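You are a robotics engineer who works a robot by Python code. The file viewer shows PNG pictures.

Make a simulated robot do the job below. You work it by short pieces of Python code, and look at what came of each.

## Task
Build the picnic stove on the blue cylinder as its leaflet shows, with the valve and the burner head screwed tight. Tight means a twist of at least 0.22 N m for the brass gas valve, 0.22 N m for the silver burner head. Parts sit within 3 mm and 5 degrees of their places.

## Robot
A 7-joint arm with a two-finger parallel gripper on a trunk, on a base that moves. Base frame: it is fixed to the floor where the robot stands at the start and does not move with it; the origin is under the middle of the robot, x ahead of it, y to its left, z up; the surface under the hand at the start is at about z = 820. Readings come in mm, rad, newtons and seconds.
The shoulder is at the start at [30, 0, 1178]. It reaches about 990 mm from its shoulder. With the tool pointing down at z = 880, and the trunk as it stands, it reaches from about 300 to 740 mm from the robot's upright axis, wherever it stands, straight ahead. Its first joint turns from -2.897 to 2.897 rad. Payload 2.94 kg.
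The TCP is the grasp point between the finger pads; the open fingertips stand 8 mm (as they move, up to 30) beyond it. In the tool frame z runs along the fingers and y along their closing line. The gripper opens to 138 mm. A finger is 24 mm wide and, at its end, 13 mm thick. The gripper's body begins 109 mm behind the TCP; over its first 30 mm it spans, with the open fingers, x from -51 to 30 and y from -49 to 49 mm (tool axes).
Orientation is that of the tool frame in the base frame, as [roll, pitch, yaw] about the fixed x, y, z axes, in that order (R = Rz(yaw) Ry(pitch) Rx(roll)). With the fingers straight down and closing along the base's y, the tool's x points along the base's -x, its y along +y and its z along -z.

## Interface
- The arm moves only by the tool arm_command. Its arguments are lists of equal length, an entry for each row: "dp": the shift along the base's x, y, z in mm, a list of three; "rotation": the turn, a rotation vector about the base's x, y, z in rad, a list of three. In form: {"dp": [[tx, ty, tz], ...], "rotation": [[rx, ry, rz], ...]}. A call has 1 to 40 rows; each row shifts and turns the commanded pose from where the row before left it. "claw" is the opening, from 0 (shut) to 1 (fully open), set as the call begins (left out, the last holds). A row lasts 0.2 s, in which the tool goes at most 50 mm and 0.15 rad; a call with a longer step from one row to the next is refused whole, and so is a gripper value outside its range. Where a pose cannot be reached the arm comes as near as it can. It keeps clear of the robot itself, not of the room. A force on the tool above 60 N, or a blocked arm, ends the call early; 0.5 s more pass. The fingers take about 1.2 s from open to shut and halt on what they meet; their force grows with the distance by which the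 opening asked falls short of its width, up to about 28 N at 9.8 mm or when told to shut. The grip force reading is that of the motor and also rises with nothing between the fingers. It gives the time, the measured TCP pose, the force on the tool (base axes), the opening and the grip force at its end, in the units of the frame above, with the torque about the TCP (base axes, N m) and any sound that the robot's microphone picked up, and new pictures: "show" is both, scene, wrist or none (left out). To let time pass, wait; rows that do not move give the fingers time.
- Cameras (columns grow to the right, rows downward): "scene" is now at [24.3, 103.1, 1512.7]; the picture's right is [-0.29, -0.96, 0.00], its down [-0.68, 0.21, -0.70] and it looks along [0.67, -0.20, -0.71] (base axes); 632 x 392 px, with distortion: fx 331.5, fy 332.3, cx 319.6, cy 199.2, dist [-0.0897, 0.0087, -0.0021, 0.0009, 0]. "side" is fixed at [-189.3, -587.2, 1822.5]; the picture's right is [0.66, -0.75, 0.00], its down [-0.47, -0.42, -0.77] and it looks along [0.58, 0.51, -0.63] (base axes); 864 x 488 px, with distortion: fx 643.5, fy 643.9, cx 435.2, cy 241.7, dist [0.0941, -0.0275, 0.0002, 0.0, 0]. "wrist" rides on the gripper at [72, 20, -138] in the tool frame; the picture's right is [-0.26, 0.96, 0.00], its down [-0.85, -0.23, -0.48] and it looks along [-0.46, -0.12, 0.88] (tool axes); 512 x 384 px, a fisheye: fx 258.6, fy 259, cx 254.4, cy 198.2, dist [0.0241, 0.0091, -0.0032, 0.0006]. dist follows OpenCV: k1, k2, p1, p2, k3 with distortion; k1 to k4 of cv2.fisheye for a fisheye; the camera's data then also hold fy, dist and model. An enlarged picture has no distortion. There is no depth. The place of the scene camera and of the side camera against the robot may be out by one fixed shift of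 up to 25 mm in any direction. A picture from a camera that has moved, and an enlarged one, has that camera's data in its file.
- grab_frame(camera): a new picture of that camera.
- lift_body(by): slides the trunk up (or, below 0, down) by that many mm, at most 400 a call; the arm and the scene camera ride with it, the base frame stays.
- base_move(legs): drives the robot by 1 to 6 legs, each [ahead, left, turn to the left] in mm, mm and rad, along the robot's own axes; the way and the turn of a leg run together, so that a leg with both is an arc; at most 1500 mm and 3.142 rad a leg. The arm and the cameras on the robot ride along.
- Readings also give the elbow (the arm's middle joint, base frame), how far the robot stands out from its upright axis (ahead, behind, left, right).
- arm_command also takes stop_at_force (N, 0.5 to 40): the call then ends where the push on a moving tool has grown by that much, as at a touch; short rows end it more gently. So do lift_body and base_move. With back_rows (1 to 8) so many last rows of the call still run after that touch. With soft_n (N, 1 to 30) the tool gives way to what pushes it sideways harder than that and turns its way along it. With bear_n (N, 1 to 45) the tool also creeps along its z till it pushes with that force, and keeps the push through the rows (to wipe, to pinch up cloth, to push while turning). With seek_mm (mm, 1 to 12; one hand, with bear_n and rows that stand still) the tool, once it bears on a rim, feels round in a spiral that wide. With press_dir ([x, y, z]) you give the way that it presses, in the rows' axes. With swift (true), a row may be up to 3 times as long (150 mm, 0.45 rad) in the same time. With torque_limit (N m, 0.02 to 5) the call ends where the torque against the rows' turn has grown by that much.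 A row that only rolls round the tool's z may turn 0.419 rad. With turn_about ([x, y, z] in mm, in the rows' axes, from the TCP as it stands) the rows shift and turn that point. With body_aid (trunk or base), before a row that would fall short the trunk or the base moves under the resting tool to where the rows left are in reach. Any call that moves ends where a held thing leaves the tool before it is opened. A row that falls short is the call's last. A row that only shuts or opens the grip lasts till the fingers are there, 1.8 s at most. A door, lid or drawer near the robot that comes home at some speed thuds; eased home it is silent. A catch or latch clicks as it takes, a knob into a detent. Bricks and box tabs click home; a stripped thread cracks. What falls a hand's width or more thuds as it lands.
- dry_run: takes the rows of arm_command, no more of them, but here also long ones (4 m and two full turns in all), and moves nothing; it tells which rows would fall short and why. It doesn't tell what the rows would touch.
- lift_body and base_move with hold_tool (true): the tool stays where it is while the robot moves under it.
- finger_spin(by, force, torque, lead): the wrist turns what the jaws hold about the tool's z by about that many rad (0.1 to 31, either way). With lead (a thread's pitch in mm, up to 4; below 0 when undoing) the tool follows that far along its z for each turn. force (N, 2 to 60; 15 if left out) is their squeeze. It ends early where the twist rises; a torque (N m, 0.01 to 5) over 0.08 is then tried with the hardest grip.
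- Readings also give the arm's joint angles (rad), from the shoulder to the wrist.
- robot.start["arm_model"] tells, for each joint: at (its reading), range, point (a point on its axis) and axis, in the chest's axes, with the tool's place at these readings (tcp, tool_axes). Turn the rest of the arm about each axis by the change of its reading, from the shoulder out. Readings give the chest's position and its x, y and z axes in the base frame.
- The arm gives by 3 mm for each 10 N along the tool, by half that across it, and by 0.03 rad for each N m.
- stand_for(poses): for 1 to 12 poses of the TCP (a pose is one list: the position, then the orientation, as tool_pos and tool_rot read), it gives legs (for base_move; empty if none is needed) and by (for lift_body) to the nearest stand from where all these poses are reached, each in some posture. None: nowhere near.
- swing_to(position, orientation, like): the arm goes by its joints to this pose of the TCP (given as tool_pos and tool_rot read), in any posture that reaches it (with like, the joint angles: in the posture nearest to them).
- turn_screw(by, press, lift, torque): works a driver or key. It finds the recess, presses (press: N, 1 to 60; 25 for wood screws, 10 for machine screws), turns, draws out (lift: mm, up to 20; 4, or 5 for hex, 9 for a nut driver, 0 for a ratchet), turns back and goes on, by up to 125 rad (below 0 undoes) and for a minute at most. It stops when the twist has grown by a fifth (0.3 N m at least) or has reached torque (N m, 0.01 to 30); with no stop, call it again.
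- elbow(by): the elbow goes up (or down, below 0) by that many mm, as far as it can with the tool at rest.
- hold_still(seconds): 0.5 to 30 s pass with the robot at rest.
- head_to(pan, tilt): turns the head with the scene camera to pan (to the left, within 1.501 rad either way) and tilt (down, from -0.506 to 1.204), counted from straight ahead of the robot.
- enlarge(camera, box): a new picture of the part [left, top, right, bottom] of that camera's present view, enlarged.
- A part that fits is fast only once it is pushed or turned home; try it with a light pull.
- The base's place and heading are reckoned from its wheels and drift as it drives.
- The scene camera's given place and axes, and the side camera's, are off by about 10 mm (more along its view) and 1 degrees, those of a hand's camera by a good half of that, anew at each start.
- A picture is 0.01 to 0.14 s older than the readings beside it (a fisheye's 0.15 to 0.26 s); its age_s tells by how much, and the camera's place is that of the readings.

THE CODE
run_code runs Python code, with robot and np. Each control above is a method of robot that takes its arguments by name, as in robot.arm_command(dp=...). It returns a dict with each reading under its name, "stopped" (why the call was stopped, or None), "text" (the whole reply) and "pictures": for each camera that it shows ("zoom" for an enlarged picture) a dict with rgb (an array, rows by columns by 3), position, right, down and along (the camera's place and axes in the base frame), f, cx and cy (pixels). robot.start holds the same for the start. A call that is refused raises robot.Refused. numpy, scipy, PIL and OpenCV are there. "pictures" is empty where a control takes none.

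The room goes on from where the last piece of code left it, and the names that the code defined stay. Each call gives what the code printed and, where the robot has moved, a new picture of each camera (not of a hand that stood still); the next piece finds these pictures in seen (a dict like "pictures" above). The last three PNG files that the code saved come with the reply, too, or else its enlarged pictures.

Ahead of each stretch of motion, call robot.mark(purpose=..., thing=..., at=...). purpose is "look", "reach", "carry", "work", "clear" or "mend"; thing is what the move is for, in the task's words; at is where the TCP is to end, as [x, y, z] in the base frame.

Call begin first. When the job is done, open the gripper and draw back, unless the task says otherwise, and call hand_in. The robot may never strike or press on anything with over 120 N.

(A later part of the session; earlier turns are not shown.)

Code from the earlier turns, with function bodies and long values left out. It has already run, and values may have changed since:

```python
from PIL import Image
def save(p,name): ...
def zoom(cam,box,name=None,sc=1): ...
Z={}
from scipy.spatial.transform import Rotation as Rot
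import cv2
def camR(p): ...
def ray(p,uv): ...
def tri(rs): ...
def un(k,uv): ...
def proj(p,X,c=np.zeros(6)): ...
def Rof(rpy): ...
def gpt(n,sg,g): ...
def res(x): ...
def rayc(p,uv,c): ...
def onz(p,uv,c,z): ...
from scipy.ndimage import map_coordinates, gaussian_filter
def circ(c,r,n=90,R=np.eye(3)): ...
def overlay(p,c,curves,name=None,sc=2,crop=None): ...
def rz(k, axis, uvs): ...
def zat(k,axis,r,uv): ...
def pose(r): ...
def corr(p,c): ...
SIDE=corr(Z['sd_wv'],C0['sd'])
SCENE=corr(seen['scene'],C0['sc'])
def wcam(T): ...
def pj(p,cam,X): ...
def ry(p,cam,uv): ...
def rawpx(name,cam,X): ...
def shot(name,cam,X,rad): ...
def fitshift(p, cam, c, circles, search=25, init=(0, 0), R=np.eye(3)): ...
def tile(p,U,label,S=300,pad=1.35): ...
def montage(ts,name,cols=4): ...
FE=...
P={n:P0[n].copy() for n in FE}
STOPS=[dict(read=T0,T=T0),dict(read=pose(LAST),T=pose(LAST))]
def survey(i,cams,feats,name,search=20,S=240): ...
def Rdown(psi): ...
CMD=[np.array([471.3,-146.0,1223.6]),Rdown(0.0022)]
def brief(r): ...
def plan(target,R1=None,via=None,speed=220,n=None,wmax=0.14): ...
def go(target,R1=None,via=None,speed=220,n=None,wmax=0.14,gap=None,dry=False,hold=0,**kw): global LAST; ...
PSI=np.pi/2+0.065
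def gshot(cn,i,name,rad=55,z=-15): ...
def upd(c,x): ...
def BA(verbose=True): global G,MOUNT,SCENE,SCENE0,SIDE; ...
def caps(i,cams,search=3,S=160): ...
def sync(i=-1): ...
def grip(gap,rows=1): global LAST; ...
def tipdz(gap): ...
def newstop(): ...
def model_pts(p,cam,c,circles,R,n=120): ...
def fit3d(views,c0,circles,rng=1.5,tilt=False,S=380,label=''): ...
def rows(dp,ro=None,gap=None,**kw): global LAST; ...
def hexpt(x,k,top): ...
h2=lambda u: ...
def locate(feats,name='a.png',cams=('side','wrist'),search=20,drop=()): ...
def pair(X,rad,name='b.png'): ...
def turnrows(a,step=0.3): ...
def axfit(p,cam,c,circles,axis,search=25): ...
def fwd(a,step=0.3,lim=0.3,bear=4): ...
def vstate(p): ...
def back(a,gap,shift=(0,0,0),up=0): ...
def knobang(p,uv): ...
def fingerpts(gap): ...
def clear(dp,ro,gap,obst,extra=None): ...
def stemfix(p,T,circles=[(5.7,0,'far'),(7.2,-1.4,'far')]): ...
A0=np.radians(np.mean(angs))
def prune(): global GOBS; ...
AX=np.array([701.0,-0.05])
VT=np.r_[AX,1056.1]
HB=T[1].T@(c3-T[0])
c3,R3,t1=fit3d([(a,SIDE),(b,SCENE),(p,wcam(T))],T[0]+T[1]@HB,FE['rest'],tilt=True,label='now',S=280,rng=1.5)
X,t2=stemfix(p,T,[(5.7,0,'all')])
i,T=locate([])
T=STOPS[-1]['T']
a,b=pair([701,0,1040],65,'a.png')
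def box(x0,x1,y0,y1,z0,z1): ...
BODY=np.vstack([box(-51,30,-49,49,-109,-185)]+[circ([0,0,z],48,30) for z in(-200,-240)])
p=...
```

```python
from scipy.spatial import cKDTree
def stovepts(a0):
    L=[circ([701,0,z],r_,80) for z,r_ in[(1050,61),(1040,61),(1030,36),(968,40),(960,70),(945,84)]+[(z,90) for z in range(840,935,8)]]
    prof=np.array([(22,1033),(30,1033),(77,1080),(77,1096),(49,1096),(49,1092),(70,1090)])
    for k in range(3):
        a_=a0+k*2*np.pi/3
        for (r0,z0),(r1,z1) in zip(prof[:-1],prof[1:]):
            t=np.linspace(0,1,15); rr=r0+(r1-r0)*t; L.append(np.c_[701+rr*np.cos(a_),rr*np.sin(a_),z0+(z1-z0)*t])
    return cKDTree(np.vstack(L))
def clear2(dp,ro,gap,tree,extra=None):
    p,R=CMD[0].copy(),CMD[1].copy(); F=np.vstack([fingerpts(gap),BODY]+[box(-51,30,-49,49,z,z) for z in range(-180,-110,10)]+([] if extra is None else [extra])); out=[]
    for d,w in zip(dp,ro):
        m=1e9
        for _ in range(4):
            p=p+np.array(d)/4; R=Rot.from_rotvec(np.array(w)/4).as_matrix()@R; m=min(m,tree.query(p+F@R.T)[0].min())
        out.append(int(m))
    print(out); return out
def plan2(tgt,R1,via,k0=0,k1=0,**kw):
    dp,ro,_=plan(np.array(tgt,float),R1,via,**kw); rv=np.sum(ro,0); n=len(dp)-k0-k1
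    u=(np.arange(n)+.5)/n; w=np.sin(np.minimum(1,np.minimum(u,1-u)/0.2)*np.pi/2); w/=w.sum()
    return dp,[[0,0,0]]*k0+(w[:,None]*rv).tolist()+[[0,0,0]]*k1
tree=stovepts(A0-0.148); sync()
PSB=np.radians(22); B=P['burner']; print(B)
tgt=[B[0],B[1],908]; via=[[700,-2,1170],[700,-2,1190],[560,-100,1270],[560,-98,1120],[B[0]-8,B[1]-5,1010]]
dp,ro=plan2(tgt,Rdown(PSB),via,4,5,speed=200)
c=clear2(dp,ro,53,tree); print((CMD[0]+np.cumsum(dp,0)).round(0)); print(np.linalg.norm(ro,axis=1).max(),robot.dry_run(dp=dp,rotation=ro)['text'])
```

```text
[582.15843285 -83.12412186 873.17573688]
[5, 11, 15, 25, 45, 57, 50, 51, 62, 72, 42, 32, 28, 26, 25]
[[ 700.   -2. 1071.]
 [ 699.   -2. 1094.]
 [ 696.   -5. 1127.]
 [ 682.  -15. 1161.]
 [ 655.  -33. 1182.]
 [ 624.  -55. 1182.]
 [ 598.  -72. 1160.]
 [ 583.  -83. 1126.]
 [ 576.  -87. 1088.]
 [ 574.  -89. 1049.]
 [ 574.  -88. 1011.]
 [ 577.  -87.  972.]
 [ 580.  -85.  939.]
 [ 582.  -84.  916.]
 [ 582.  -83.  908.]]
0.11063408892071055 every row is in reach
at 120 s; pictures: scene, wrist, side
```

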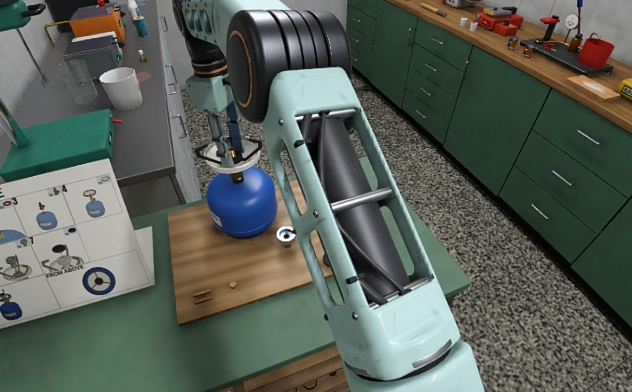

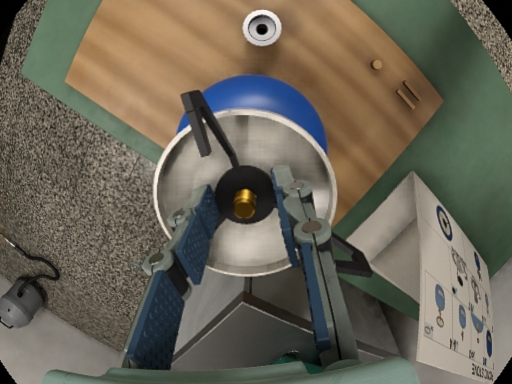

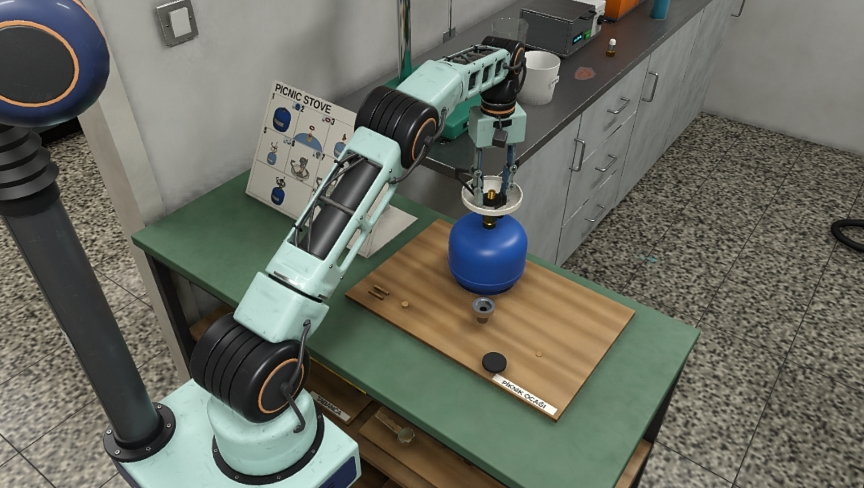

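```python
via=[[700,-2,1165],[700,-2,1180],[560,-100,1235],[560,-98,1110],[B[0]-8,B[1]-5,1010]]
dp,ro=plan2(tgt,Rdown(PSB),via,4,5,speed=200); c=clear2(dp,ro,55,tree)
robot.mark(purpose='clear',thing='black pot rest',at=[700,-2,1130])
r=grip(50)
robot.mark(purpose='reach',thing='silver burner head',at=[582,-83,889])
r=rows(dp+[[0,0,0]]*2,ro+[[0,0,0]]*2,gap=55)
i,T=locate(['burner','cap']); prune(); T=STOPS[-1]['T']
print('tool tilt',Rot.from_matrix(T[1]@Rdown(PSB).T).as_rotvec(),'in tool',T[1].T@(P['burner']-T[0]))
a,b=pair([690,-10,1050],75)
```

```text
[5, 12, 16, 30, 40, 38, 39, 54, 69, 45, 32, 29, 26, 25]
clock: 120.8 | tool_pos: [699.0, -1.8, 1061.9] | tool_rot: [3.141, -0.042, -2.18] | force: [-0.5, 0.4, 0.4] | mean force: [0.46, 0.38, -0.19] | moment: [-0.01, 0.04, 0.02] | finger_gap: 50.3 | grip_force: 0.0 | joint angles: [-0.084, 0.913, 0.18, 0.871, -0.173, 1.401, -0.73] | joints allow a turn about the tool's z of: [4.014, -2.443] | chest position: [30.3, -99.7, 1178.6]
clock: 124.2 | tool_pos: [579.9, -83.3, 905.2] | tool_rot: [-3.139, -0.004, -2.758] | force: [0.2, 0.3, -1.3] | mean force: [-0.04, 0.0, -0.53] | moment: [0.04, -0.03, 0.0] | finger_gap: 55.2 | grip_force: 0.1 | joint angles: [0.019, 0.737, 0.063, 1.698, -0.07, 0.712, -0.302] | joints allow a turn about the tool's z of: [4.189, -3.316] | chest position: [30.3, -99.7, 1178.6]
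0 wrist burner [ 0.26 -0.34] 1.003 1.38
1 wrist cap [ 0.45 -0.37] 0.998 1.51
cost 122.9 1042 mount [  77.37   30.55 -134.5 ] G [ 13.3  83.7 -69.1  13.3  82.6 -29.2  12.2  69.3   7.5]
bad [(6, 0, 'scene0', 'vfl', np.float64(3.1))]
23 [ 697.83   -3.82 1084.77] -read [ 0.4  1.2 -0.2] [ 0.0016 -0.0027 -0.0013] gap 44.1 43.4 tip 28.9
24 [ 698.78   -2.34 1085.44] -read [-0.   0.6 -0.4] [ 0.0017 -0.0017 -0.0014] gap 44.1 43.5 tip 29.0
25 [ 699.51   -1.74 1062.68] -read [0.4 0.2 0.7] [-0.0009 -0.0007  0.0012] gap 44.1 43.5 tip 29.1
26 [580.15 -83.51 905.72] -read [ 0.3 -0.2  0.5] [0.0005 0.0011 0.0008] gap 55.2 55.5 tip 28.7
tool tilt [-0.00344003  0.0037927   0.00042834] in tool [-2.17658069 -0.31894479 32.58232522]
at 124 s; pictures: scene, wrist, side, a.png, b.png
```

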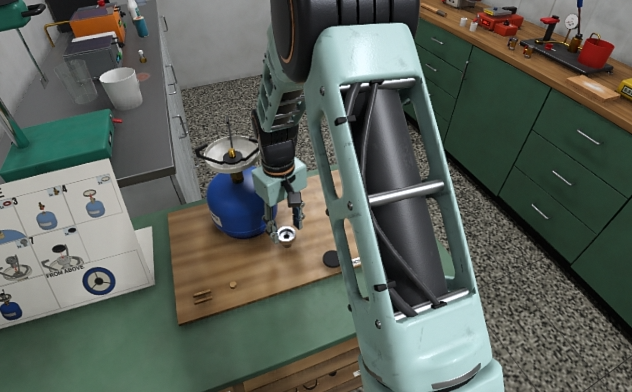

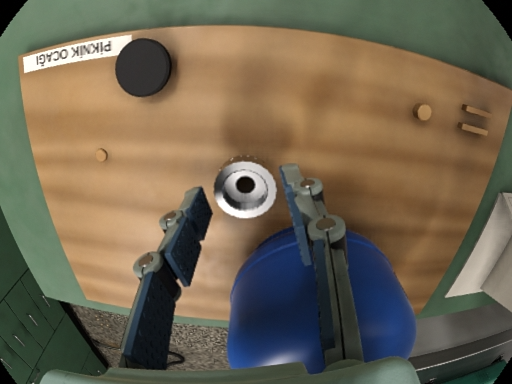

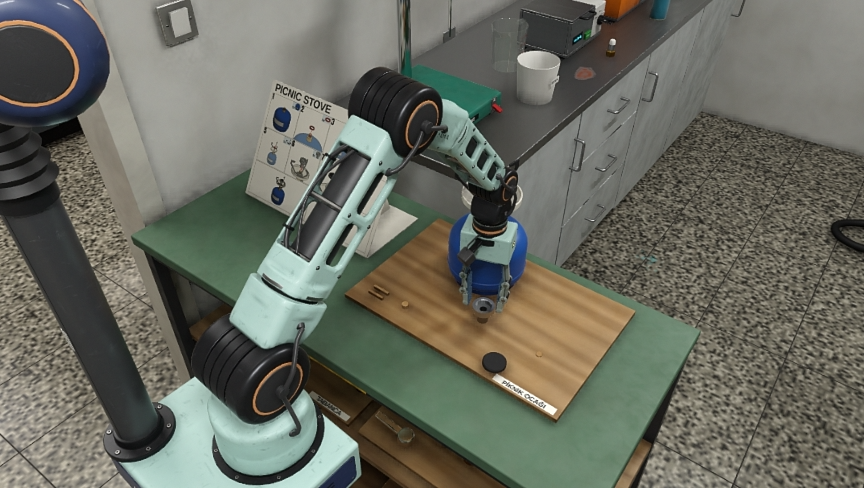

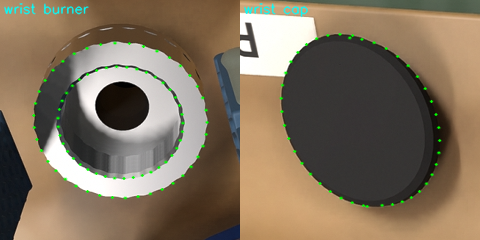

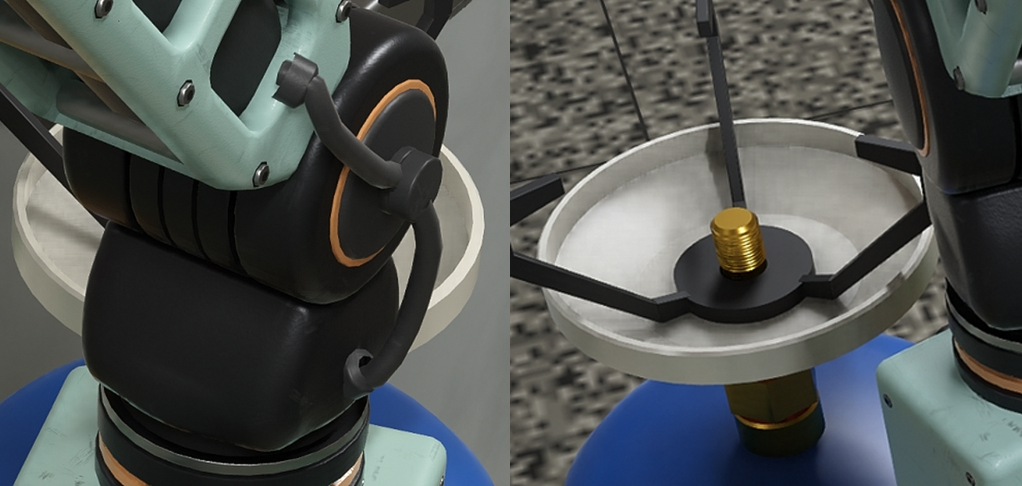

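```python
print('hub',axfit(b,SCENE,np.r_[AX,1036],FE['rest'],P['boss'],8)[:3],'stem',axfit(b,SCENE,VT,[(5.75,0,'all')],P['boss'],6)[:3])
sync(); B=P['burner']
r=go([B[0]-0.7,B[1],889.4],Rot.from_rotvec([-0.001,0.001,0]).as_matrix()@Rdown(PSB),speed=40,hold=2)
i,T=locate(['burner','cap']); prune(); T=STOPS[-1]['T']
print('tool tilt',Rot.from_matrix(T[1]@Rdown(PSB).T).as_rotvec(),'in tool',T[1].T@(P['burner']-T[0]))
```

```text
hub (np.float64(1037.12), np.float64(-0.45), np.float64(1.018)) stem (np.float64(1056.1), np.float64(-0.1), np.float64(1.008))
clock: 125.3 | tool_pos: [581.9, -84.8, 892.0] | tool_rot: [-3.139, 0.008, -2.757] | force: [0.2, 0.4, 0.9] | mean force: [0.41, -0.14, -0.01] | moment: [0.02, 0.02, 0.01] | finger_gap: 55.2 | grip_force: 0.1 | joint angles: [0.024, 0.764, 0.065, 1.7, -0.07, 0.674, -0.305] | joints allow a turn about the tool's z of: [4.189, -3.316] | chest position: [30.3, -99.7, 1178.6]
  read-cmd [ 0.4 -1.7  2.6] [ 0.0016 -0.0094  0.0006]
0 wrist burner [-0.85  0.07] 1.009 1.41
1 wrist cap [-1.19 -0.3 ] 1.004 1.52
cost 125.3 1076 mount [  77.38   30.55 -134.53] G [ 13.3  83.7 -69.1  13.3  82.6 -29.2  12.2  69.4   7.5]
bad [(6, 0, 'scene0', 'vfl', np.float64(3.1))]
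24 [ 698.78   -2.36 1085.45] -read [-0.   0.5 -0.4] [ 0.0016 -0.0017 -0.0013] gap 44.1 43.4 tip 29.0
25 [ 699.52   -1.76 1062.68] -read [0.4 0.1 0.7] [-0.0009 -0.0007  0.0013] gap 44.1 43.5 tip 29.1
26 [580.14 -83.59 905.77] -read [ 0.2 -0.3  0.6] [0.0003 0.0011 0.0008] gap 55.2 55.5 tip 28.7
27 [581.89 -84.05 891.79] -read [-0.   0.8 -0.2] [ 0.0014  0.0004 -0.0005] gap 55.2 55.4 tip 28.7
tool tilt [ 0.00197318 -0.00796098  0.00012412] in tool [-0.4174753   0.72772291 18.62300611]
at 125 s; pictures: scene, wrist, side, a.png
```

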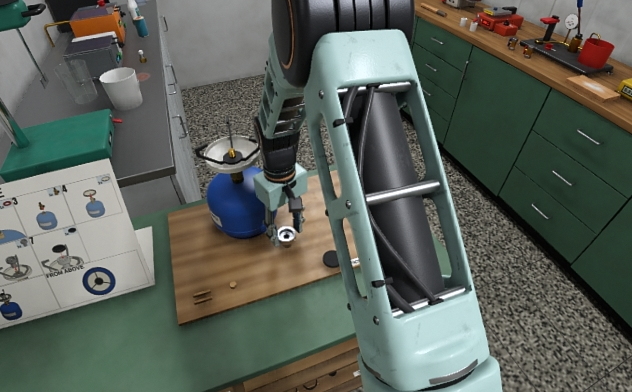

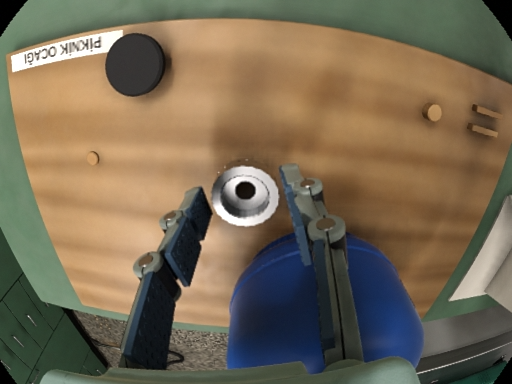

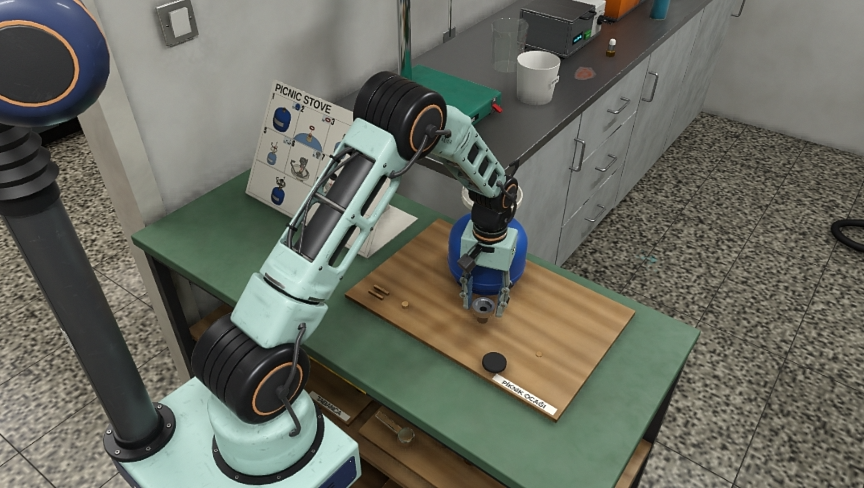

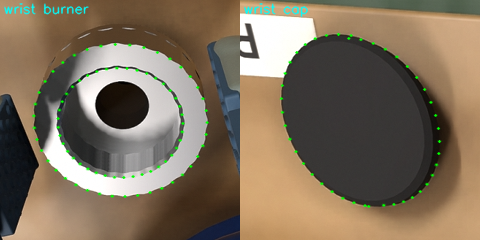

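```python
r=grip(0)
i,T=locate([]); prune(); T=STOPS[-1]['T']
p=gshot('wrist',i,None,rad=35,z=20); a=gshot('side',i,None,rad=45,z=30); b=gshot('scene',i,None,rad=45,z=30)
c3,R3,t1=fit3d([(a,SIDE),(b,SCENE),(p,wcam(T))],P['burner'],FE['burner'],label='top',S=280)
BT=T[1].T@(c3-T[0]); BBt=T[1].T@(c3-[0,0,41.2]-T[0]); print(BT,BBt); Z['wr_b0']=p; Tb0=T
sync(); RB=Rot.from_euler('z',PSI-PSB).as_matrix()@T[1]
tgt=np.r_[AX-(RB@BBt)[:2]-[2.0,0.5],1122]
via=[[T[0][0],T[0][1],1020],[570,-88,1150],[570,-75,1220],[690,0,1220],[698,0,1170]]
dp,ro=plan2(tgt,RB,via,5,1,speed=150)
ex=np.vstack([circ([0,0,z],12,16) for z in(40,50,60)]+[circ([0,0,32],23,24)])
c=clear2(dp,ro,45,tree,ex); d=robot.dry_run(dp=dp,rotation=ro)['text']; print(d,np.linalg.norm(ro,axis=1).max(),(CMD[0]+np.cumsum(dp,0)).round(0).tolist())
if min(c)>12 and 'every row' in d and np.linalg.norm(ro,axis=1).max()<0.15:
    robot.mark(purpose='carry',thing='silver burner head',at=[701,0,1108])
    r=rows(dp+[[0,0,0]]*2,ro+[[0,0,0]]*2)
    i,T=locate([]); prune(); T=STOPS[-1]['T']
    a,b=pair([701,0,1068],48,'a.png'); p=gshot('wrist',i,'b.png',rad=45,z=35)
```

```text
clock: 126.4 | tool_pos: [581.8, -84.7, 892.1] | tool_rot: [-3.139, 0.008, -2.757] | force: [-0.3, 0.3, 0.4] | mean force: [-0.07, 0.21, 0.04] | moment: [0.04, 0.0, -0.01] | finger_gap: 44.9 | grip_force: 27.6 | joint angles: [0.024, 0.763, 0.065, 1.7, -0.07, 0.674, -0.305] | joints allow a turn about the tool's z of: [4.189, -3.316] | chest position: [30.3, -99.7, 1178.6]
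cost 128.0 1106 mount [  77.39   30.55 -134.55] G [ 13.4  83.7 -69.1  13.4  82.6 -29.2  12.2  69.4   7.5]
bad [(6, 0, 'scene0', 'vfl', np.float64(3.1))]
25 [ 699.53   -1.77 1062.68] -read [0.4 0.1 0.7] [-0.0009 -0.0008  0.0013] gap 44.1 43.5 tip 29.1
26 [580.17 -83.63 905.77] -read [ 0.3 -0.3  0.6] [0.0003 0.001  0.0009] gap 55.2 55.5 tip 28.7
27 [581.92 -84.09 891.8 ] -read [ 0.   0.7 -0.2] [ 0.0013  0.0004 -0.0004] gap 55.2 55.5 tip 28.7
28 [581.52 -84.21 892.14] -read [-0.3  0.5  0. ] [ 0.001   0.0006 -0.0007] gap 44.9 44.4 tip 29.1
top centre [582.27 -83.8  873.51] tilt [] score 0.96
[-0.703526    0.13195174 18.63061726] [-0.38164135  0.19297318 59.82931465]
[28, 28, 28, 28, 28, 32, 51, 56, 46, 35, 34, 35, 35, 30, 26, 24, 16, 16]
every row is in reach 0.12146768674771599 [[582.0, -84.0, 897.0], [581.0, -84.0, 912.0], [581.0, -84.0, 935.0], [580.0, -84.0, 963.0], [580.0, -84.0, 993.0], [580.0, -84.0, 1023.0], [580.0, -82.0, 1052.0], [582.0, -80.0, 1082.0], [586.0, -76.0, 1111.0], [593.0, -69.0, 1139.0], [606.0, -59.0, 1164.0], [625.0, -45.0, 1182.0], [649.0, -29.0, 1189.0], [673.0, -14.0, 1182.0], [691.0, -4.0, 1163.0], [698.0, -1.0, 1142.0], [699.0, -1.0, 1127.0], [699.0, -1.0, 1122.0]]
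clock: 130.5 | tool_pos: [701.4, 1.6, 1121.9] | tool_rot: [3.138, 0.002, -1.507] | force: [-0.6, -0.4, -0.6] | mean force: [0.31, 0.2, -0.62] | moment: [0.0, -0.01, -0.05] | finger_gap: 44.9 | grip_force: 27.3 | joint angles: [-0.03, 0.89, 0.318, 0.763, -0.243, 1.52, -1.386] | joints allow a turn about the tool's z of: [4.712, -1.745] | chest position: [30.4, -99.7, 1178.6]
cost 128.7 1136 mount [  77.4    30.55 -134.57] G [ 13.4  83.7 -69.2  13.4  82.6 -29.2  12.2  69.4   7.5]
bad [(6, 0, 'scene0', 'vfl', np.float64(3.1))]
26 [580.16 -83.61 905.79] -read [ 0.3 -0.3  0.6] [0.0003 0.001  0.0008] gap 55.2 55.5 tip 28.7
27 [581.92 -84.08 891.81] -read [ 0.   0.7 -0.2] [ 0.0013  0.0003 -0.0004] gap 55.2 55.5 tip 28.7
28 [581.52 -84.19 892.15] -read [-0.3  0.5  0. ] [ 0.0009  0.0006 -0.0007] gap 44.9 44.4 tip 29.1
29 [ 701.41    1.1  1121.55] -read [ 0.  -0.5 -0.4] [-0.0003 -0.      0.0011] gap 44.9 44.5 tip 29.3
at 131 s; pictures: scene, wrist, side, a.png, b.png
```

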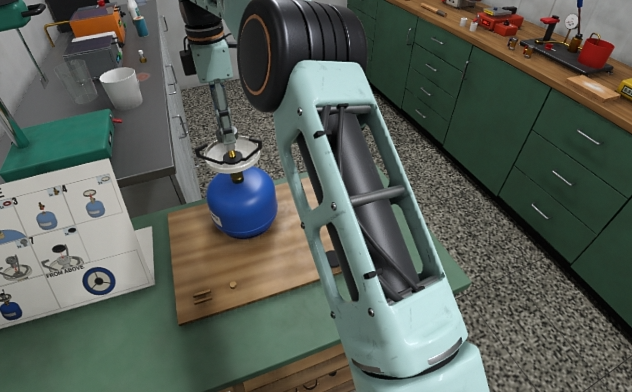

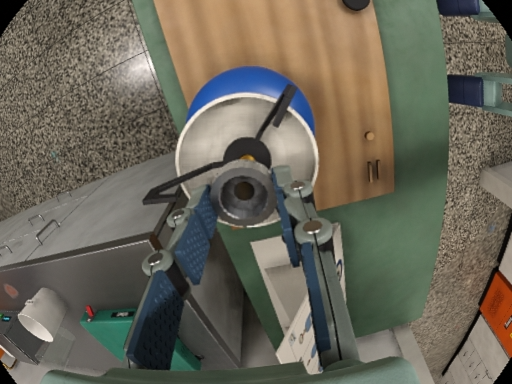

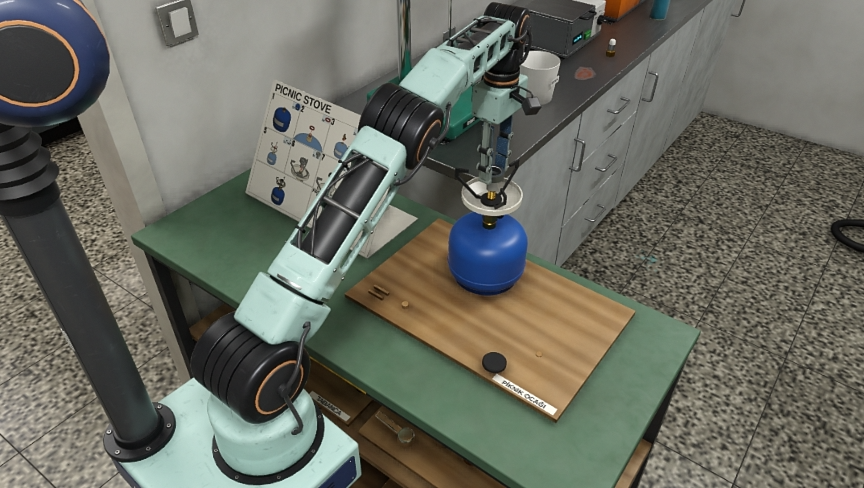

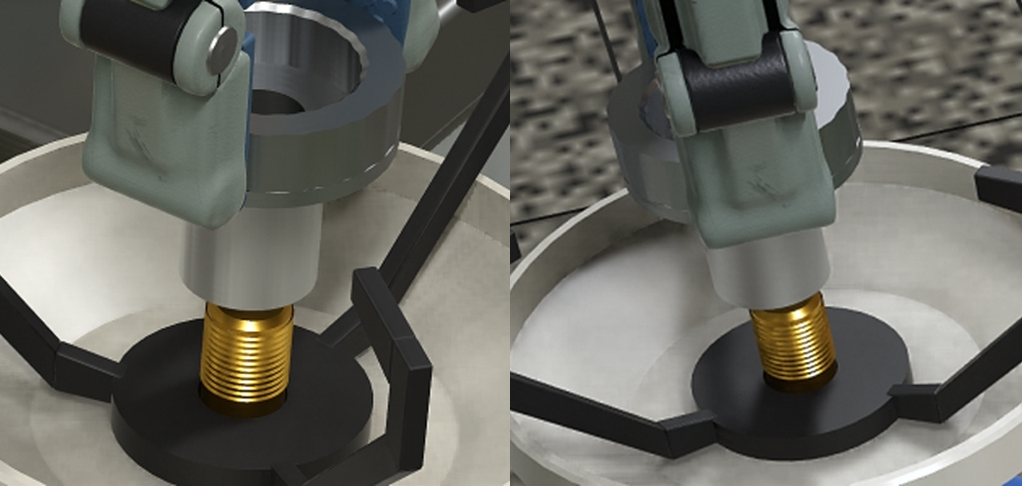

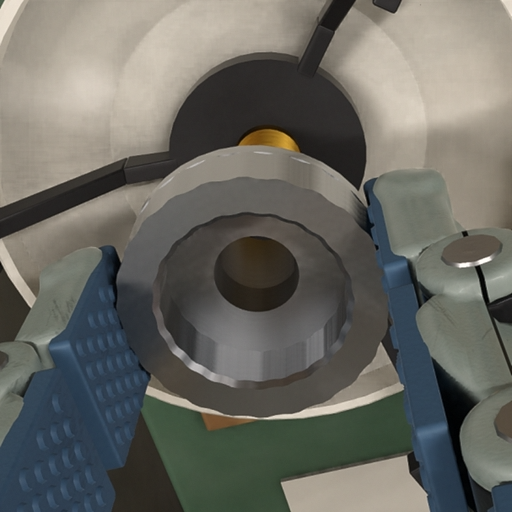

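```python
def silh(views,c,r_,z0,z1,rng=3):
    A=[];bb=[];rr=[]
    for p,cam in views:
        g=gaussian_filter(np.sqrt(p['rgb'].astype(float)+8),(0.8,0.8,0))
        v=np.r_[(np.array(c[:2])-cam[0][:2]),0]; v/=np.linalg.norm(v); n=np.array([v[1],-v[0],0]); ed=[]
        for sg in(-1,1):
            s_=sg*r_+np.arange(-rng,rng,0.04); prof=0
            for z in np.linspace(z0,z1,20):
                u=pj(p,cam,np.r_[c[:2],z]+s_[:,None]*n); prof=prof+np.stack([map_coordinates(g[...,k],[u[:,1],u[:,0]],order=3) for k in range(3)],1)
            e=np.linalg.norm(np.gradient(prof,axis=0),axis=1); ed.append(s_[e.argmax()])
        A.append(n[:2]); bb.append(np.mean(ed)); rr.append((ed[1]-ed[0])/2)
    X=np.array(c[:2])+np.linalg.solve(A,bb); print('xy',X.round(2),'lat',np.round(bb,2),'r',np.round(rr,2)); return X
V=[(a,SIDE),(b,SCENE)]
pb=T[0]+T[1]@BBt; print('pred bottom',pb)
Xb=silh(V,pb,12,pb[2]+1,pb[2]+5,1.5); Xs=silh(V,AX,7.4,1046,1053,1.2)
c4,_,t1=fit3d(V,pb,[(12,0,'near')],label='bottom',S=280)
c5,R5,t2=fit3d(V,np.r_[AX,1036.5],[(21.75,0,'all'),(21.75,-5,'near')],tilt=True,label='hub',S=280); montage(t1+t2,'a.png',4)
print(Xb-Xs)
```

```text
pred bottom [ 700.9708968     1.55654227 1061.71837432]
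xy [701.61   1.12] lat [0.72 0.44] r [11.26 11.5 ]
xy [700.5   -0.29] lat [-0.08  0.24] r [7.44 7.32]
bottom centre [ 701.07    1.21 1061.88] tilt [] score 1.0
hub centre [ 700.51   -0.05 1037.19] tilt [ 0.003 -0.039] score 0.85
[1.11671122 1.418812  ]
at 131 s; pictures: a.png
```

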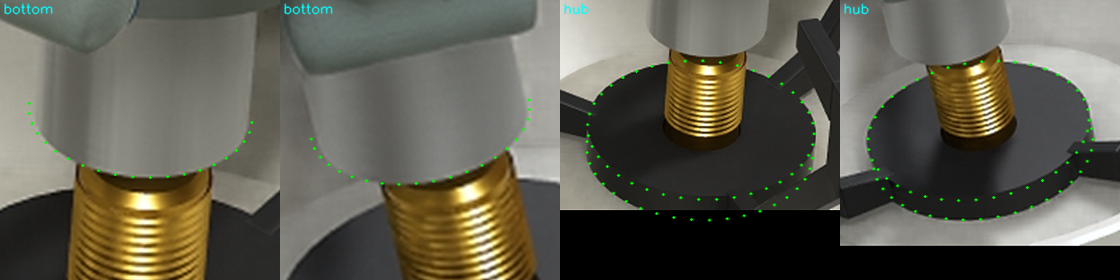

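```python
sync()
r=go(T[0]+[-0.2,-1.0,-4.2],T[1],speed=20)
def bcheck():
    global i,T,a,b
    i,T=locate([]); prune(); T=STOPS[-1]['T']
    a,b=pair([701,0,1060],48,'a.png'); V=[(a,SIDE),(b,SCENE)]
    pb=T[0]+T[1]@BBt; print('pred bottom',pb,'tool z',T[1][:,2].round(4))
    Xb=silh(V,pb,11.4,pb[2]+1,pb[2]+5,1.5); c4,_,t1=fit3d(V,pb,[(11.5,0,'near')],label='bottom',S=280); print('neck-stem',Xb-Xs)
bcheck()
```

```text
clock: 131.4 | tool_pos: [701.3, -0.7, 1117.3] | tool_rot: [3.138, 0.002, -1.507] | force: [0.7, -0.2, -0.7] | moment: [0.05, -0.01, 0.05] | finger_gap: 44.9 | grip_force: 27.5 | joint angles: [-0.021, 0.883, 0.318, 0.787, -0.241, 1.503, -1.388] | joints allow a turn about the tool's z of: [4.712, -1.745] | chest position: [30.4, -99.7, 1178.6]
  read-cmd [ 0.1 -0.8 -0. ] [ 0.0003  0.     -0.0011]
cost 129.6 1166 mount [  77.41   30.56 -134.6 ] G [ 13.4  83.7 -69.2  13.4  82.6 -29.3  12.2  69.4   7.5]
bad [(6, 0, 'scene0', 'vfl', np.float64(3.1))]
27 [581.91 -84.06 891.82] -read [ 0.   0.7 -0.2] [ 0.0013  0.0003 -0.0004] gap 55.2 55.5 tip 28.7
28 [581.52 -84.17 892.15] -read [-0.3  0.5  0.1] [ 0.0009  0.0005 -0.0007] gap 44.9 44.4 tip 29.1
29 [ 701.39    1.15 1121.56] -read [-0.  -0.5 -0.3] [-0.0003 -0.      0.0011] gap 44.9 44.5 tip 29.3
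30 [ 701.54   -1.48 1117.05] -read [ 0.2 -0.8 -0.2] [ 0.0003 -0.0001  0.0003] gap 44.9 44.6 tip 29.3
pred bottom [ 701.10889842   -0.98369424 1057.22579923] tool z [-0.0036  0.0021 -1.    ]
xy [701.32  -1.9 ] lat [0.88 0.92] r [11.1 11.5]
bottom centre [ 700.5    -1.89 1057.42] tilt [] score 1.08
neck-stem [ 0.82482486 -1.60741005]
at 131 s; pictures: scene, wrist, side, a.png
```

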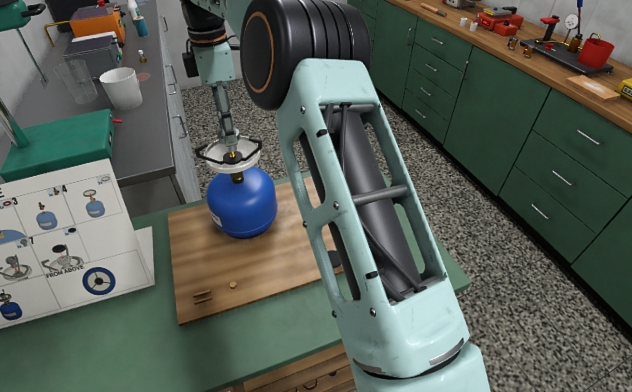

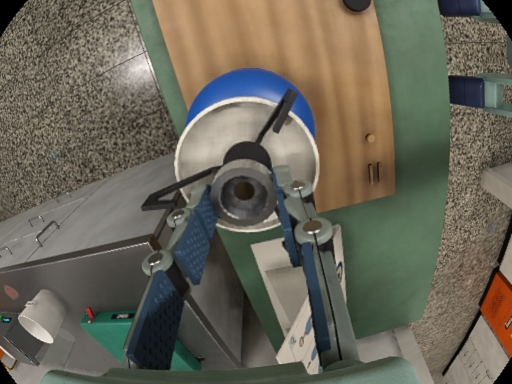

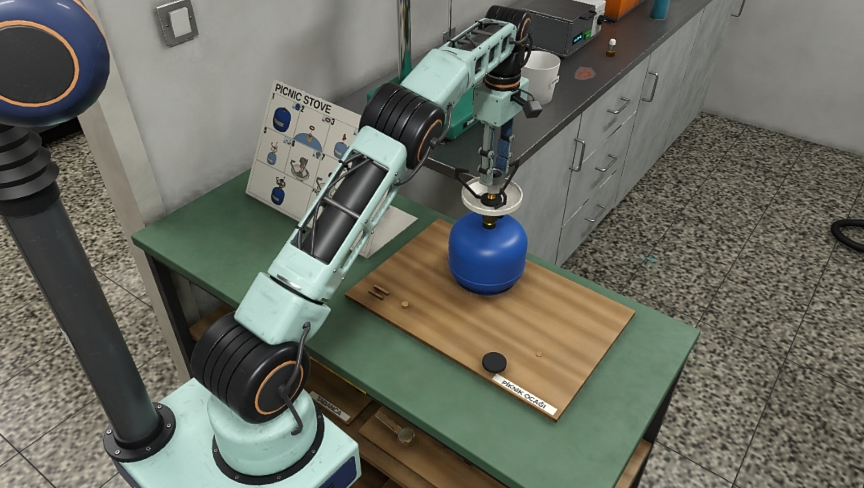

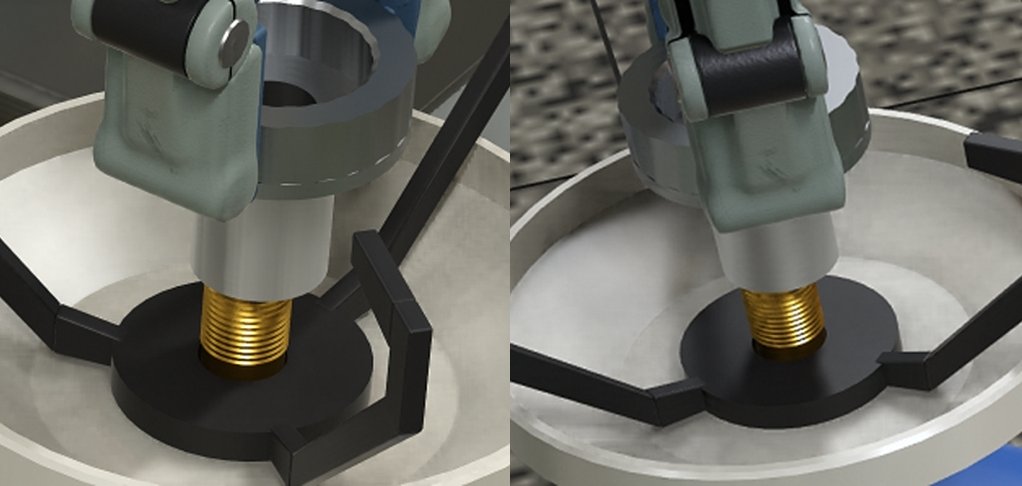

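```python
sync()
r=rows([[0,0.7,-0.5],[0,0.5,-0.7]])
bcheck()
```

```text
clock: 132.2 | tool_pos: [701.0, 0.2, 1116.1] | tool_rot: [3.138, 0.002, -1.507] | force: [0.4, 0.3, -0.2] | moment: [-0.01, 0.02, 0.02] | finger_gap: 44.9 | grip_force: 27.5 | joint angles: [-0.023, 0.881, 0.318, 0.794, -0.243, 1.497, -1.384] | joints allow a turn about the tool's z of: [4.712, -1.745] | chest position: [30.4, -99.7, 1178.6]
cost 130.9 1196 mount [  77.4    30.57 -134.6 ] G [ 13.4  83.7 -69.2  13.4  82.7 -29.3  12.2  69.4   7.5]
bad [(6, 0, 'scene0', 'vfl', np.float64(3.1))]
28 [581.53 -84.16 892.17] -read [-0.3  0.5  0.1] [ 0.0009  0.0005 -0.0007] gap 44.9 44.4 tip 29.1
29 [ 701.43    1.15 1121.61] -read [ 0.  -0.4 -0.3] [-0.0003 -0.      0.0011] gap 44.9 44.5 tip 29.3
30 [ 701.58   -1.47 1117.1 ] -read [ 0.3 -0.8 -0.2] [ 0.0003 -0.0001  0.0003] gap 44.9 44.5 tip 29.3
31 [ 700.39    0.07 1115.25] -read [-0.6 -0.1 -0.9] [-0.0002  0.0002  0.0002] gap 44.9 44.5 tip 29.3
pred bottom [ 699.94224801    0.53182036 1055.42170942] tool z [-0.0039  0.0015 -1.    ]
xy [700.19  -0.37] lat [0.88 0.9 ] r [11.1  11.48]
bottom centre [ 699.39   -0.42 1055.71] tilt [] score 1.17
neck-stem [-0.31022142 -0.07108062]
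at 132 s; pictures: scene, wrist, side, a.png
```

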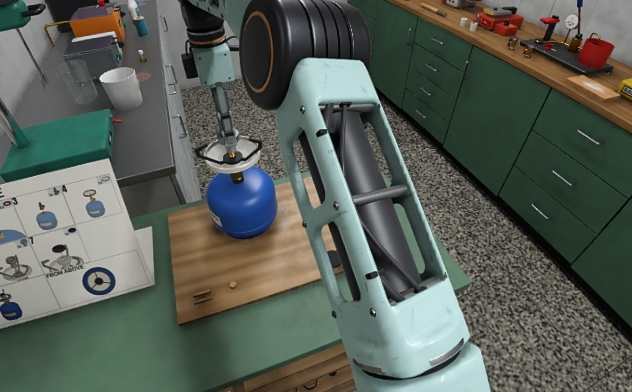

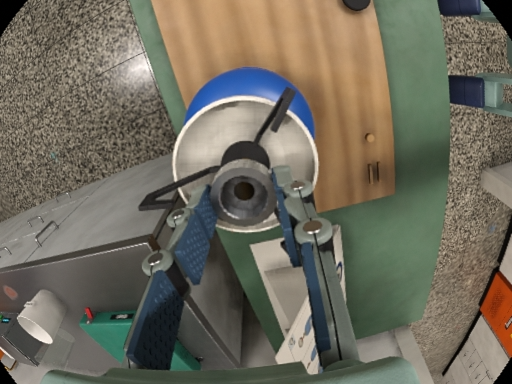

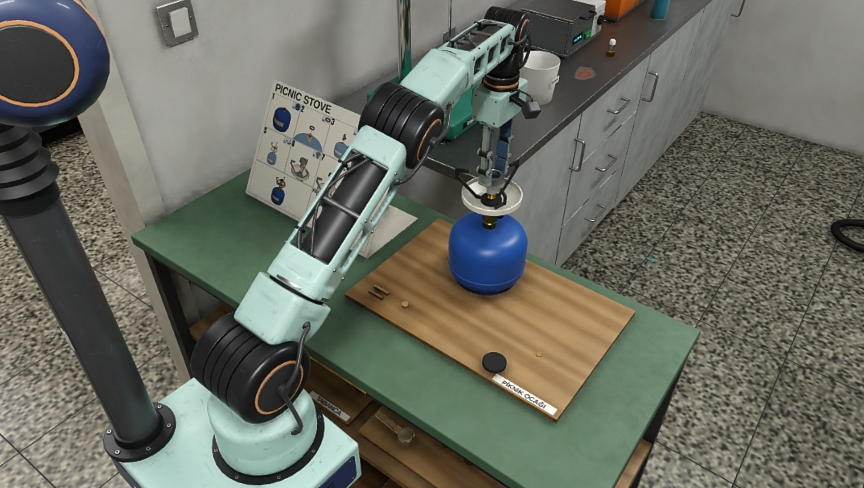

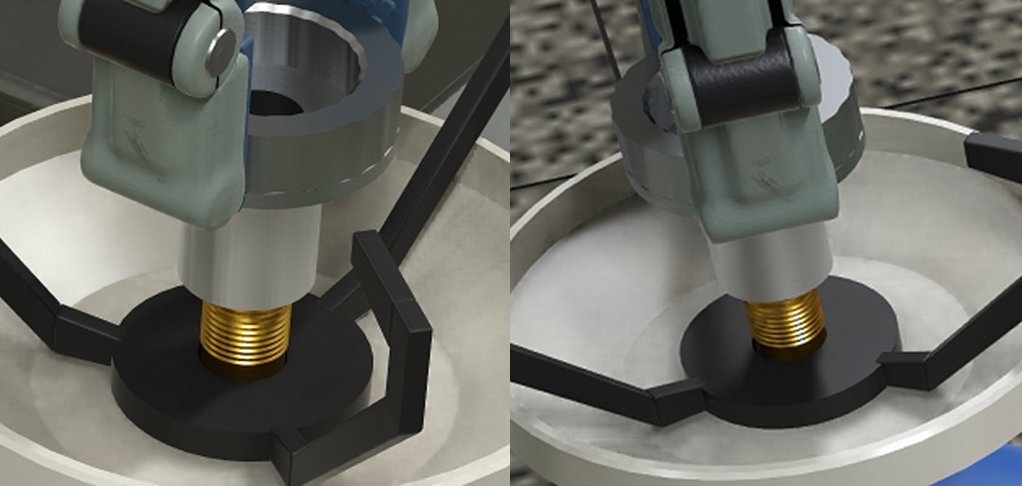

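```python
sync()
r=rows([[0.6,0,-0.6],[0.3,0,-0.9]]+[[0,0,-1.3]]*14,stop_at_force=5)
bcheck()
```

```text
STOPPED stopped in row 14: the force on the tool changed by as much as was asked; the commanded pose now lies on the row's line, as far along as the tool got
clock: 135.4 | tool_pos: [701.0, 0.2, 1103.5] | tool_rot: [3.134, -0.001, -1.508] | force: [-2.9, 0.3, 0.0] | moment: [0.0, 0.01, -0.02] | finger_gap: 44.9 | grip_force: 26.9 | joint angles: [-0.023, 0.894, 0.316, 0.812, -0.243, 1.475, -1.381] | joints allow a turn about the tool's z of: [4.712, -1.745] | chest position: [30.0, -99.7, 1178.5] | stopped in row 14: the force on the tool changed by as much as was asked; the commanded pose now lies on the row's line, as far along as the tool got
cost 132.1 1226 mount [  77.41   30.57 -134.6 ] G [ 13.4  83.7 -69.2  13.4  82.7 -29.3  12.2  69.4   7.5]
bad [(6, 0, 'scene0', 'vfl', np.float64(3.1))]
29 [ 701.44    1.17 1121.65] -read [ 0.  -0.4 -0.2] [-0.0003 -0.      0.0011] gap 44.9 44.5 tip 29.3
30 [ 701.6    -1.45 1117.14] -read [ 0.3 -0.7 -0.2] [ 0.0003 -0.0001  0.0002] gap 44.9 44.5 tip 29.3
31 [ 700.4     0.09 1115.29] -read [-0.6 -0.1 -0.8] [-0.0002  0.0002  0.0002] gap 44.9 44.5 tip 29.3
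32 [ 700.78   -0.22 1102.73] -read [-0.2 -0.4 -0.8] [0.0005 0.0003 0.0006] gap 44.9 44.3 tip 29.3
pred bottom [ 700.09331766    0.08884184 1042.90177719] tool z [-0.0078 -0.001  -1.    ]
xy [700.6   -0.25] lat [0.56 0.34] r [11.54 11.56]
bottom centre [ 700.88   -0.01 1042.02] tilt [] score 1.43
neck-stem [0.09782057 0.0481714 ]
at 135 s; pictures: scene, wrist, side, a.png
```

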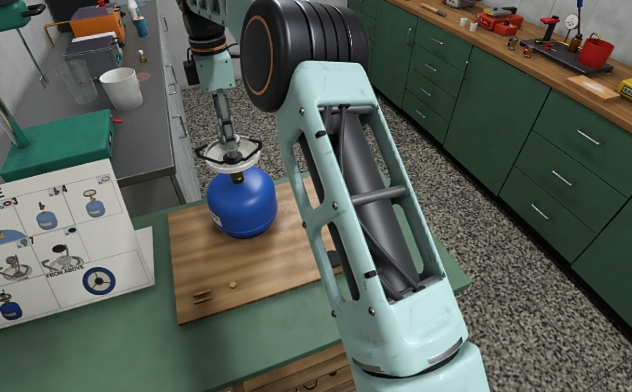

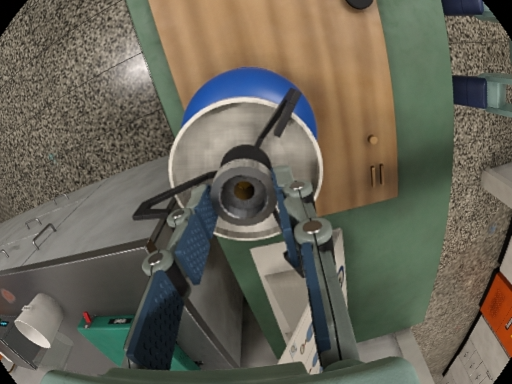

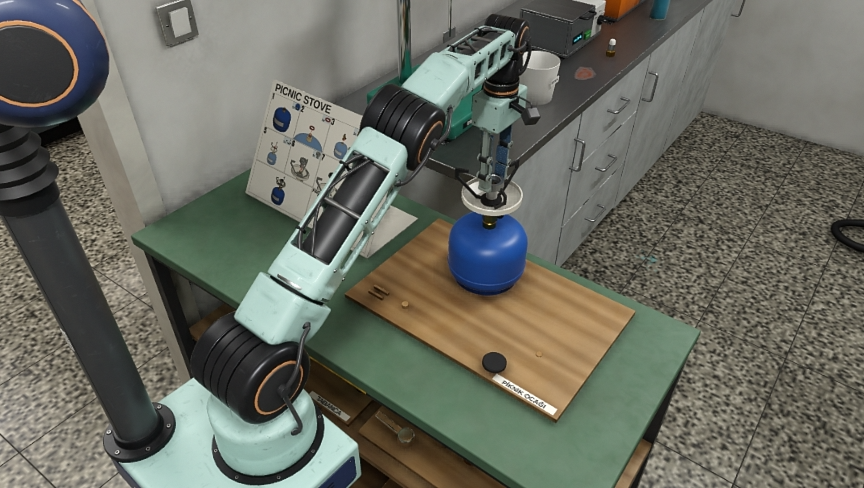

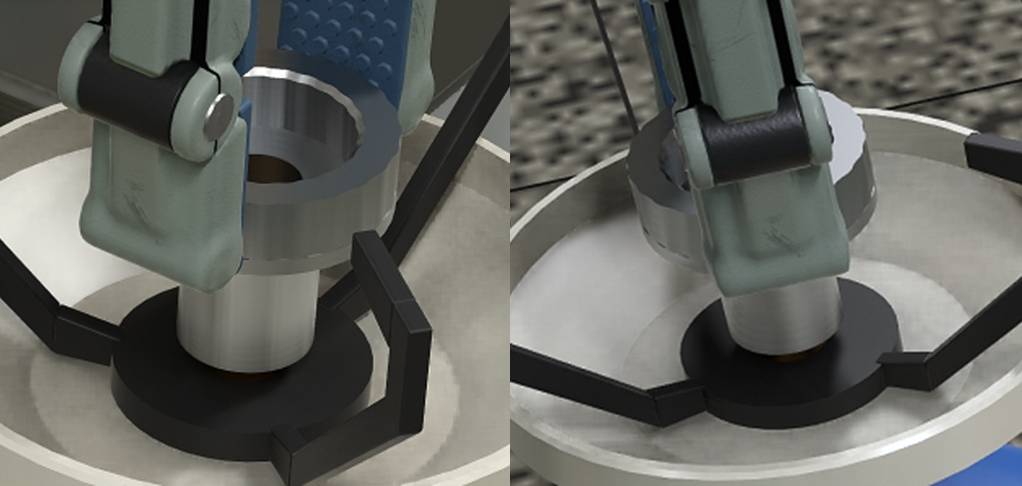

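```python
def pr(u1,u2): return tri([ry(a,SIDE,(u1[0]+180,u1[1])),ry(b,SCENE,((u2[0]-510)*389/486+110,u2[1]*389/486))])
X,e=pr((365,232),(968,135)); print(X,e,np.linalg.norm(X[:2]-AX),'knuckle underside',T[0][2]+7.4-9.6)
BF=[(11.5,0,'near')]
def bstate(name='b.png'):
    p=shot('side',SIDE,[701,0,1065],62); save(p,name)
    print('neck bottom',axfit(p,SIDE,np.r_[AX,1040],BF,P['boss'],14)[:3]); return p
bstate()
if T[0][2]-2.2-X[2]>1.5 or np.linalg.norm(X[:2]-AX)>48:
    robot.mark(purpose='work',thing='silver burner head',at=[701,0,1100])
    ro=turnrows(-3.9); n=len(ro)
    r=rows([[-0.5/n,0,0]]*n,ro,bear_n=4,torque_limit=0.25)
    bstate()
```

```text
[ 671.70763494  -41.29615831 1097.20115649] [np.float64(0.08855046456227726), np.float64(0.08855046456226819)] 50.58940824048844 knuckle underside 1100.5278778904326
neck bottom (np.float64(1042.28), np.float64(-0.15), np.float64(0.996))
clock: 138.6 | tool_pos: [700.7, 0.2, 1101.7] | tool_rot: [3.139, -0.001, 0.885] | force: [-4.6, 0.9, 2.9] | moment: [-0.01, -0.01, 0.03] | finger_gap: 44.9 | grip_force: 27.2 | joint angles: [-0.3, 0.888, -0.368, 0.836, 0.284, 1.457, 2.288] | joints allow a turn about the tool's z of: [0.873, -5.585] | chest position: [29.1, -99.7, 1178.0]
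neck bottom (np.float64(1041.45), np.float64(-0.14), np.float64(0.992))
at 139 s; pictures: scene, wrist, side, b.png
```

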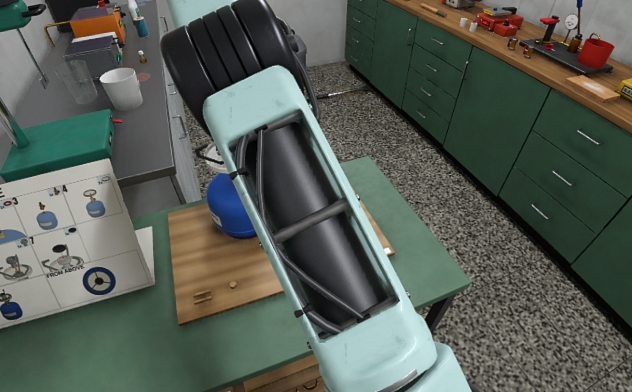

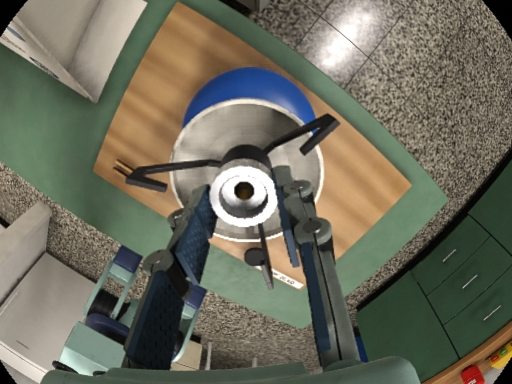

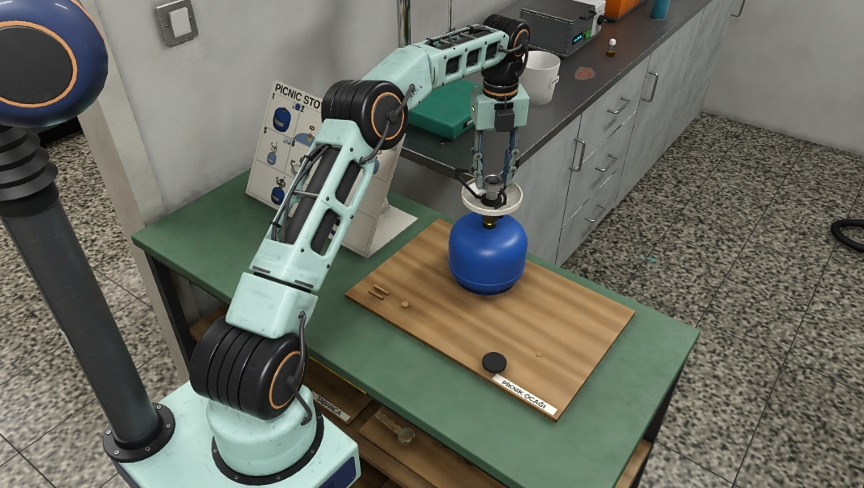

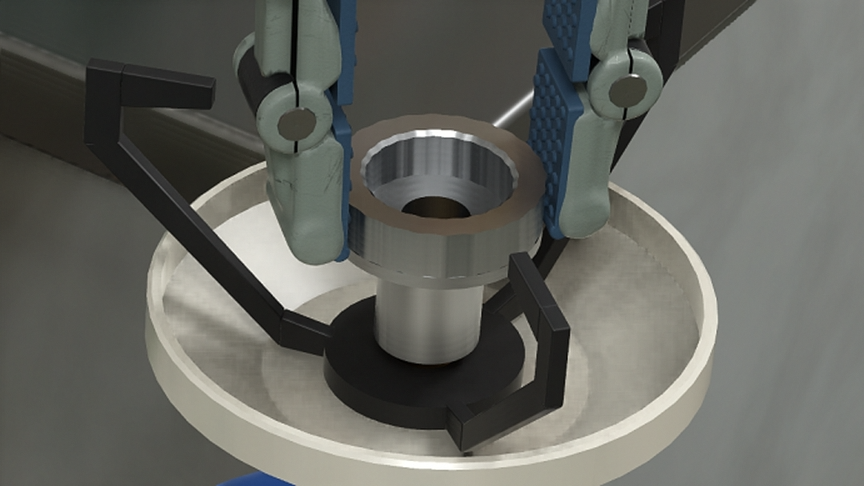

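```python
def back(a,gap,shift=(0,0,0),up=0):
    ro=[[0,0,0]]+turnrows(a,0.41); n=len(ro)-1
    return rows([[shift[0],shift[1],up]]+[[0,0,0]]*n,ro,gap=gap)
r=back(4.6,53,(-2.0,0.2),1.8)
if abs(r['tool_pos'][0]-700.7)<2 and abs(r['tool_pos'][1])<2.5 and r['tool_pos'][2]<1105.5:
    r=fwd(4.6,bear=3,lim=0.2)
bstate();
```

```text
clock: 141.7 | tool_pos: [701.1, 0.4, 1101.2] | tool_rot: [-3.141, 0.006, -0.8] | force: [0.2, -1.0, -0.6] | moment: [-0.02, -0.01, 0.0] | finger_gap: 52.7 | grip_force: 0.1 | joint angles: [0.028, 0.899, 0.435, 0.831, -0.332, 1.468, -2.051] | joints allow a turn about the tool's z of: [5.411, -1.047] | chest position: [31.3, -98.7, 1177.9]
clock: 142.8 | tool_pos: [700.9, 0.2, 1101.2] | tool_rot: [3.141, 0.006, -0.802] | force: [-0.9, -1.8, 0.0] | mean force: [-0.19, -0.16, 0.13] | moment: [-0.04, 0.01, 0.06] | finger_gap: 45.2 | grip_force: 27.8 | joint angles: [0.028, 0.899, 0.435, 0.833, -0.332, 1.468, -2.049] | joints allow a turn about the tool's z of: [5.411, -1.047] | chest position: [31.3, -98.7, 1177.9]
clock: 146.7 | tool_pos: [700.5, -1.5, 1100.5] | tool_rot: [3.141, 0.002, 0.875] | force: [1.6, -0.1, 2.4] | moment: [0.04, 0.01, 0.07] | finger_gap: 45.2 | grip_force: 27.7 | joint angles: [-0.307, 0.888, -0.38, 0.84, 0.293, 1.456, 2.293] | joints allow a turn about the tool's z of: [0.873, -5.585] | chest position: [31.2, -98.8, 1177.9]
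neck bottom (np.float64(1040.5), np.float64(-0.13), np.float64(0.99))
at 147 s; pictures: scene, wrist, side, b.png
```

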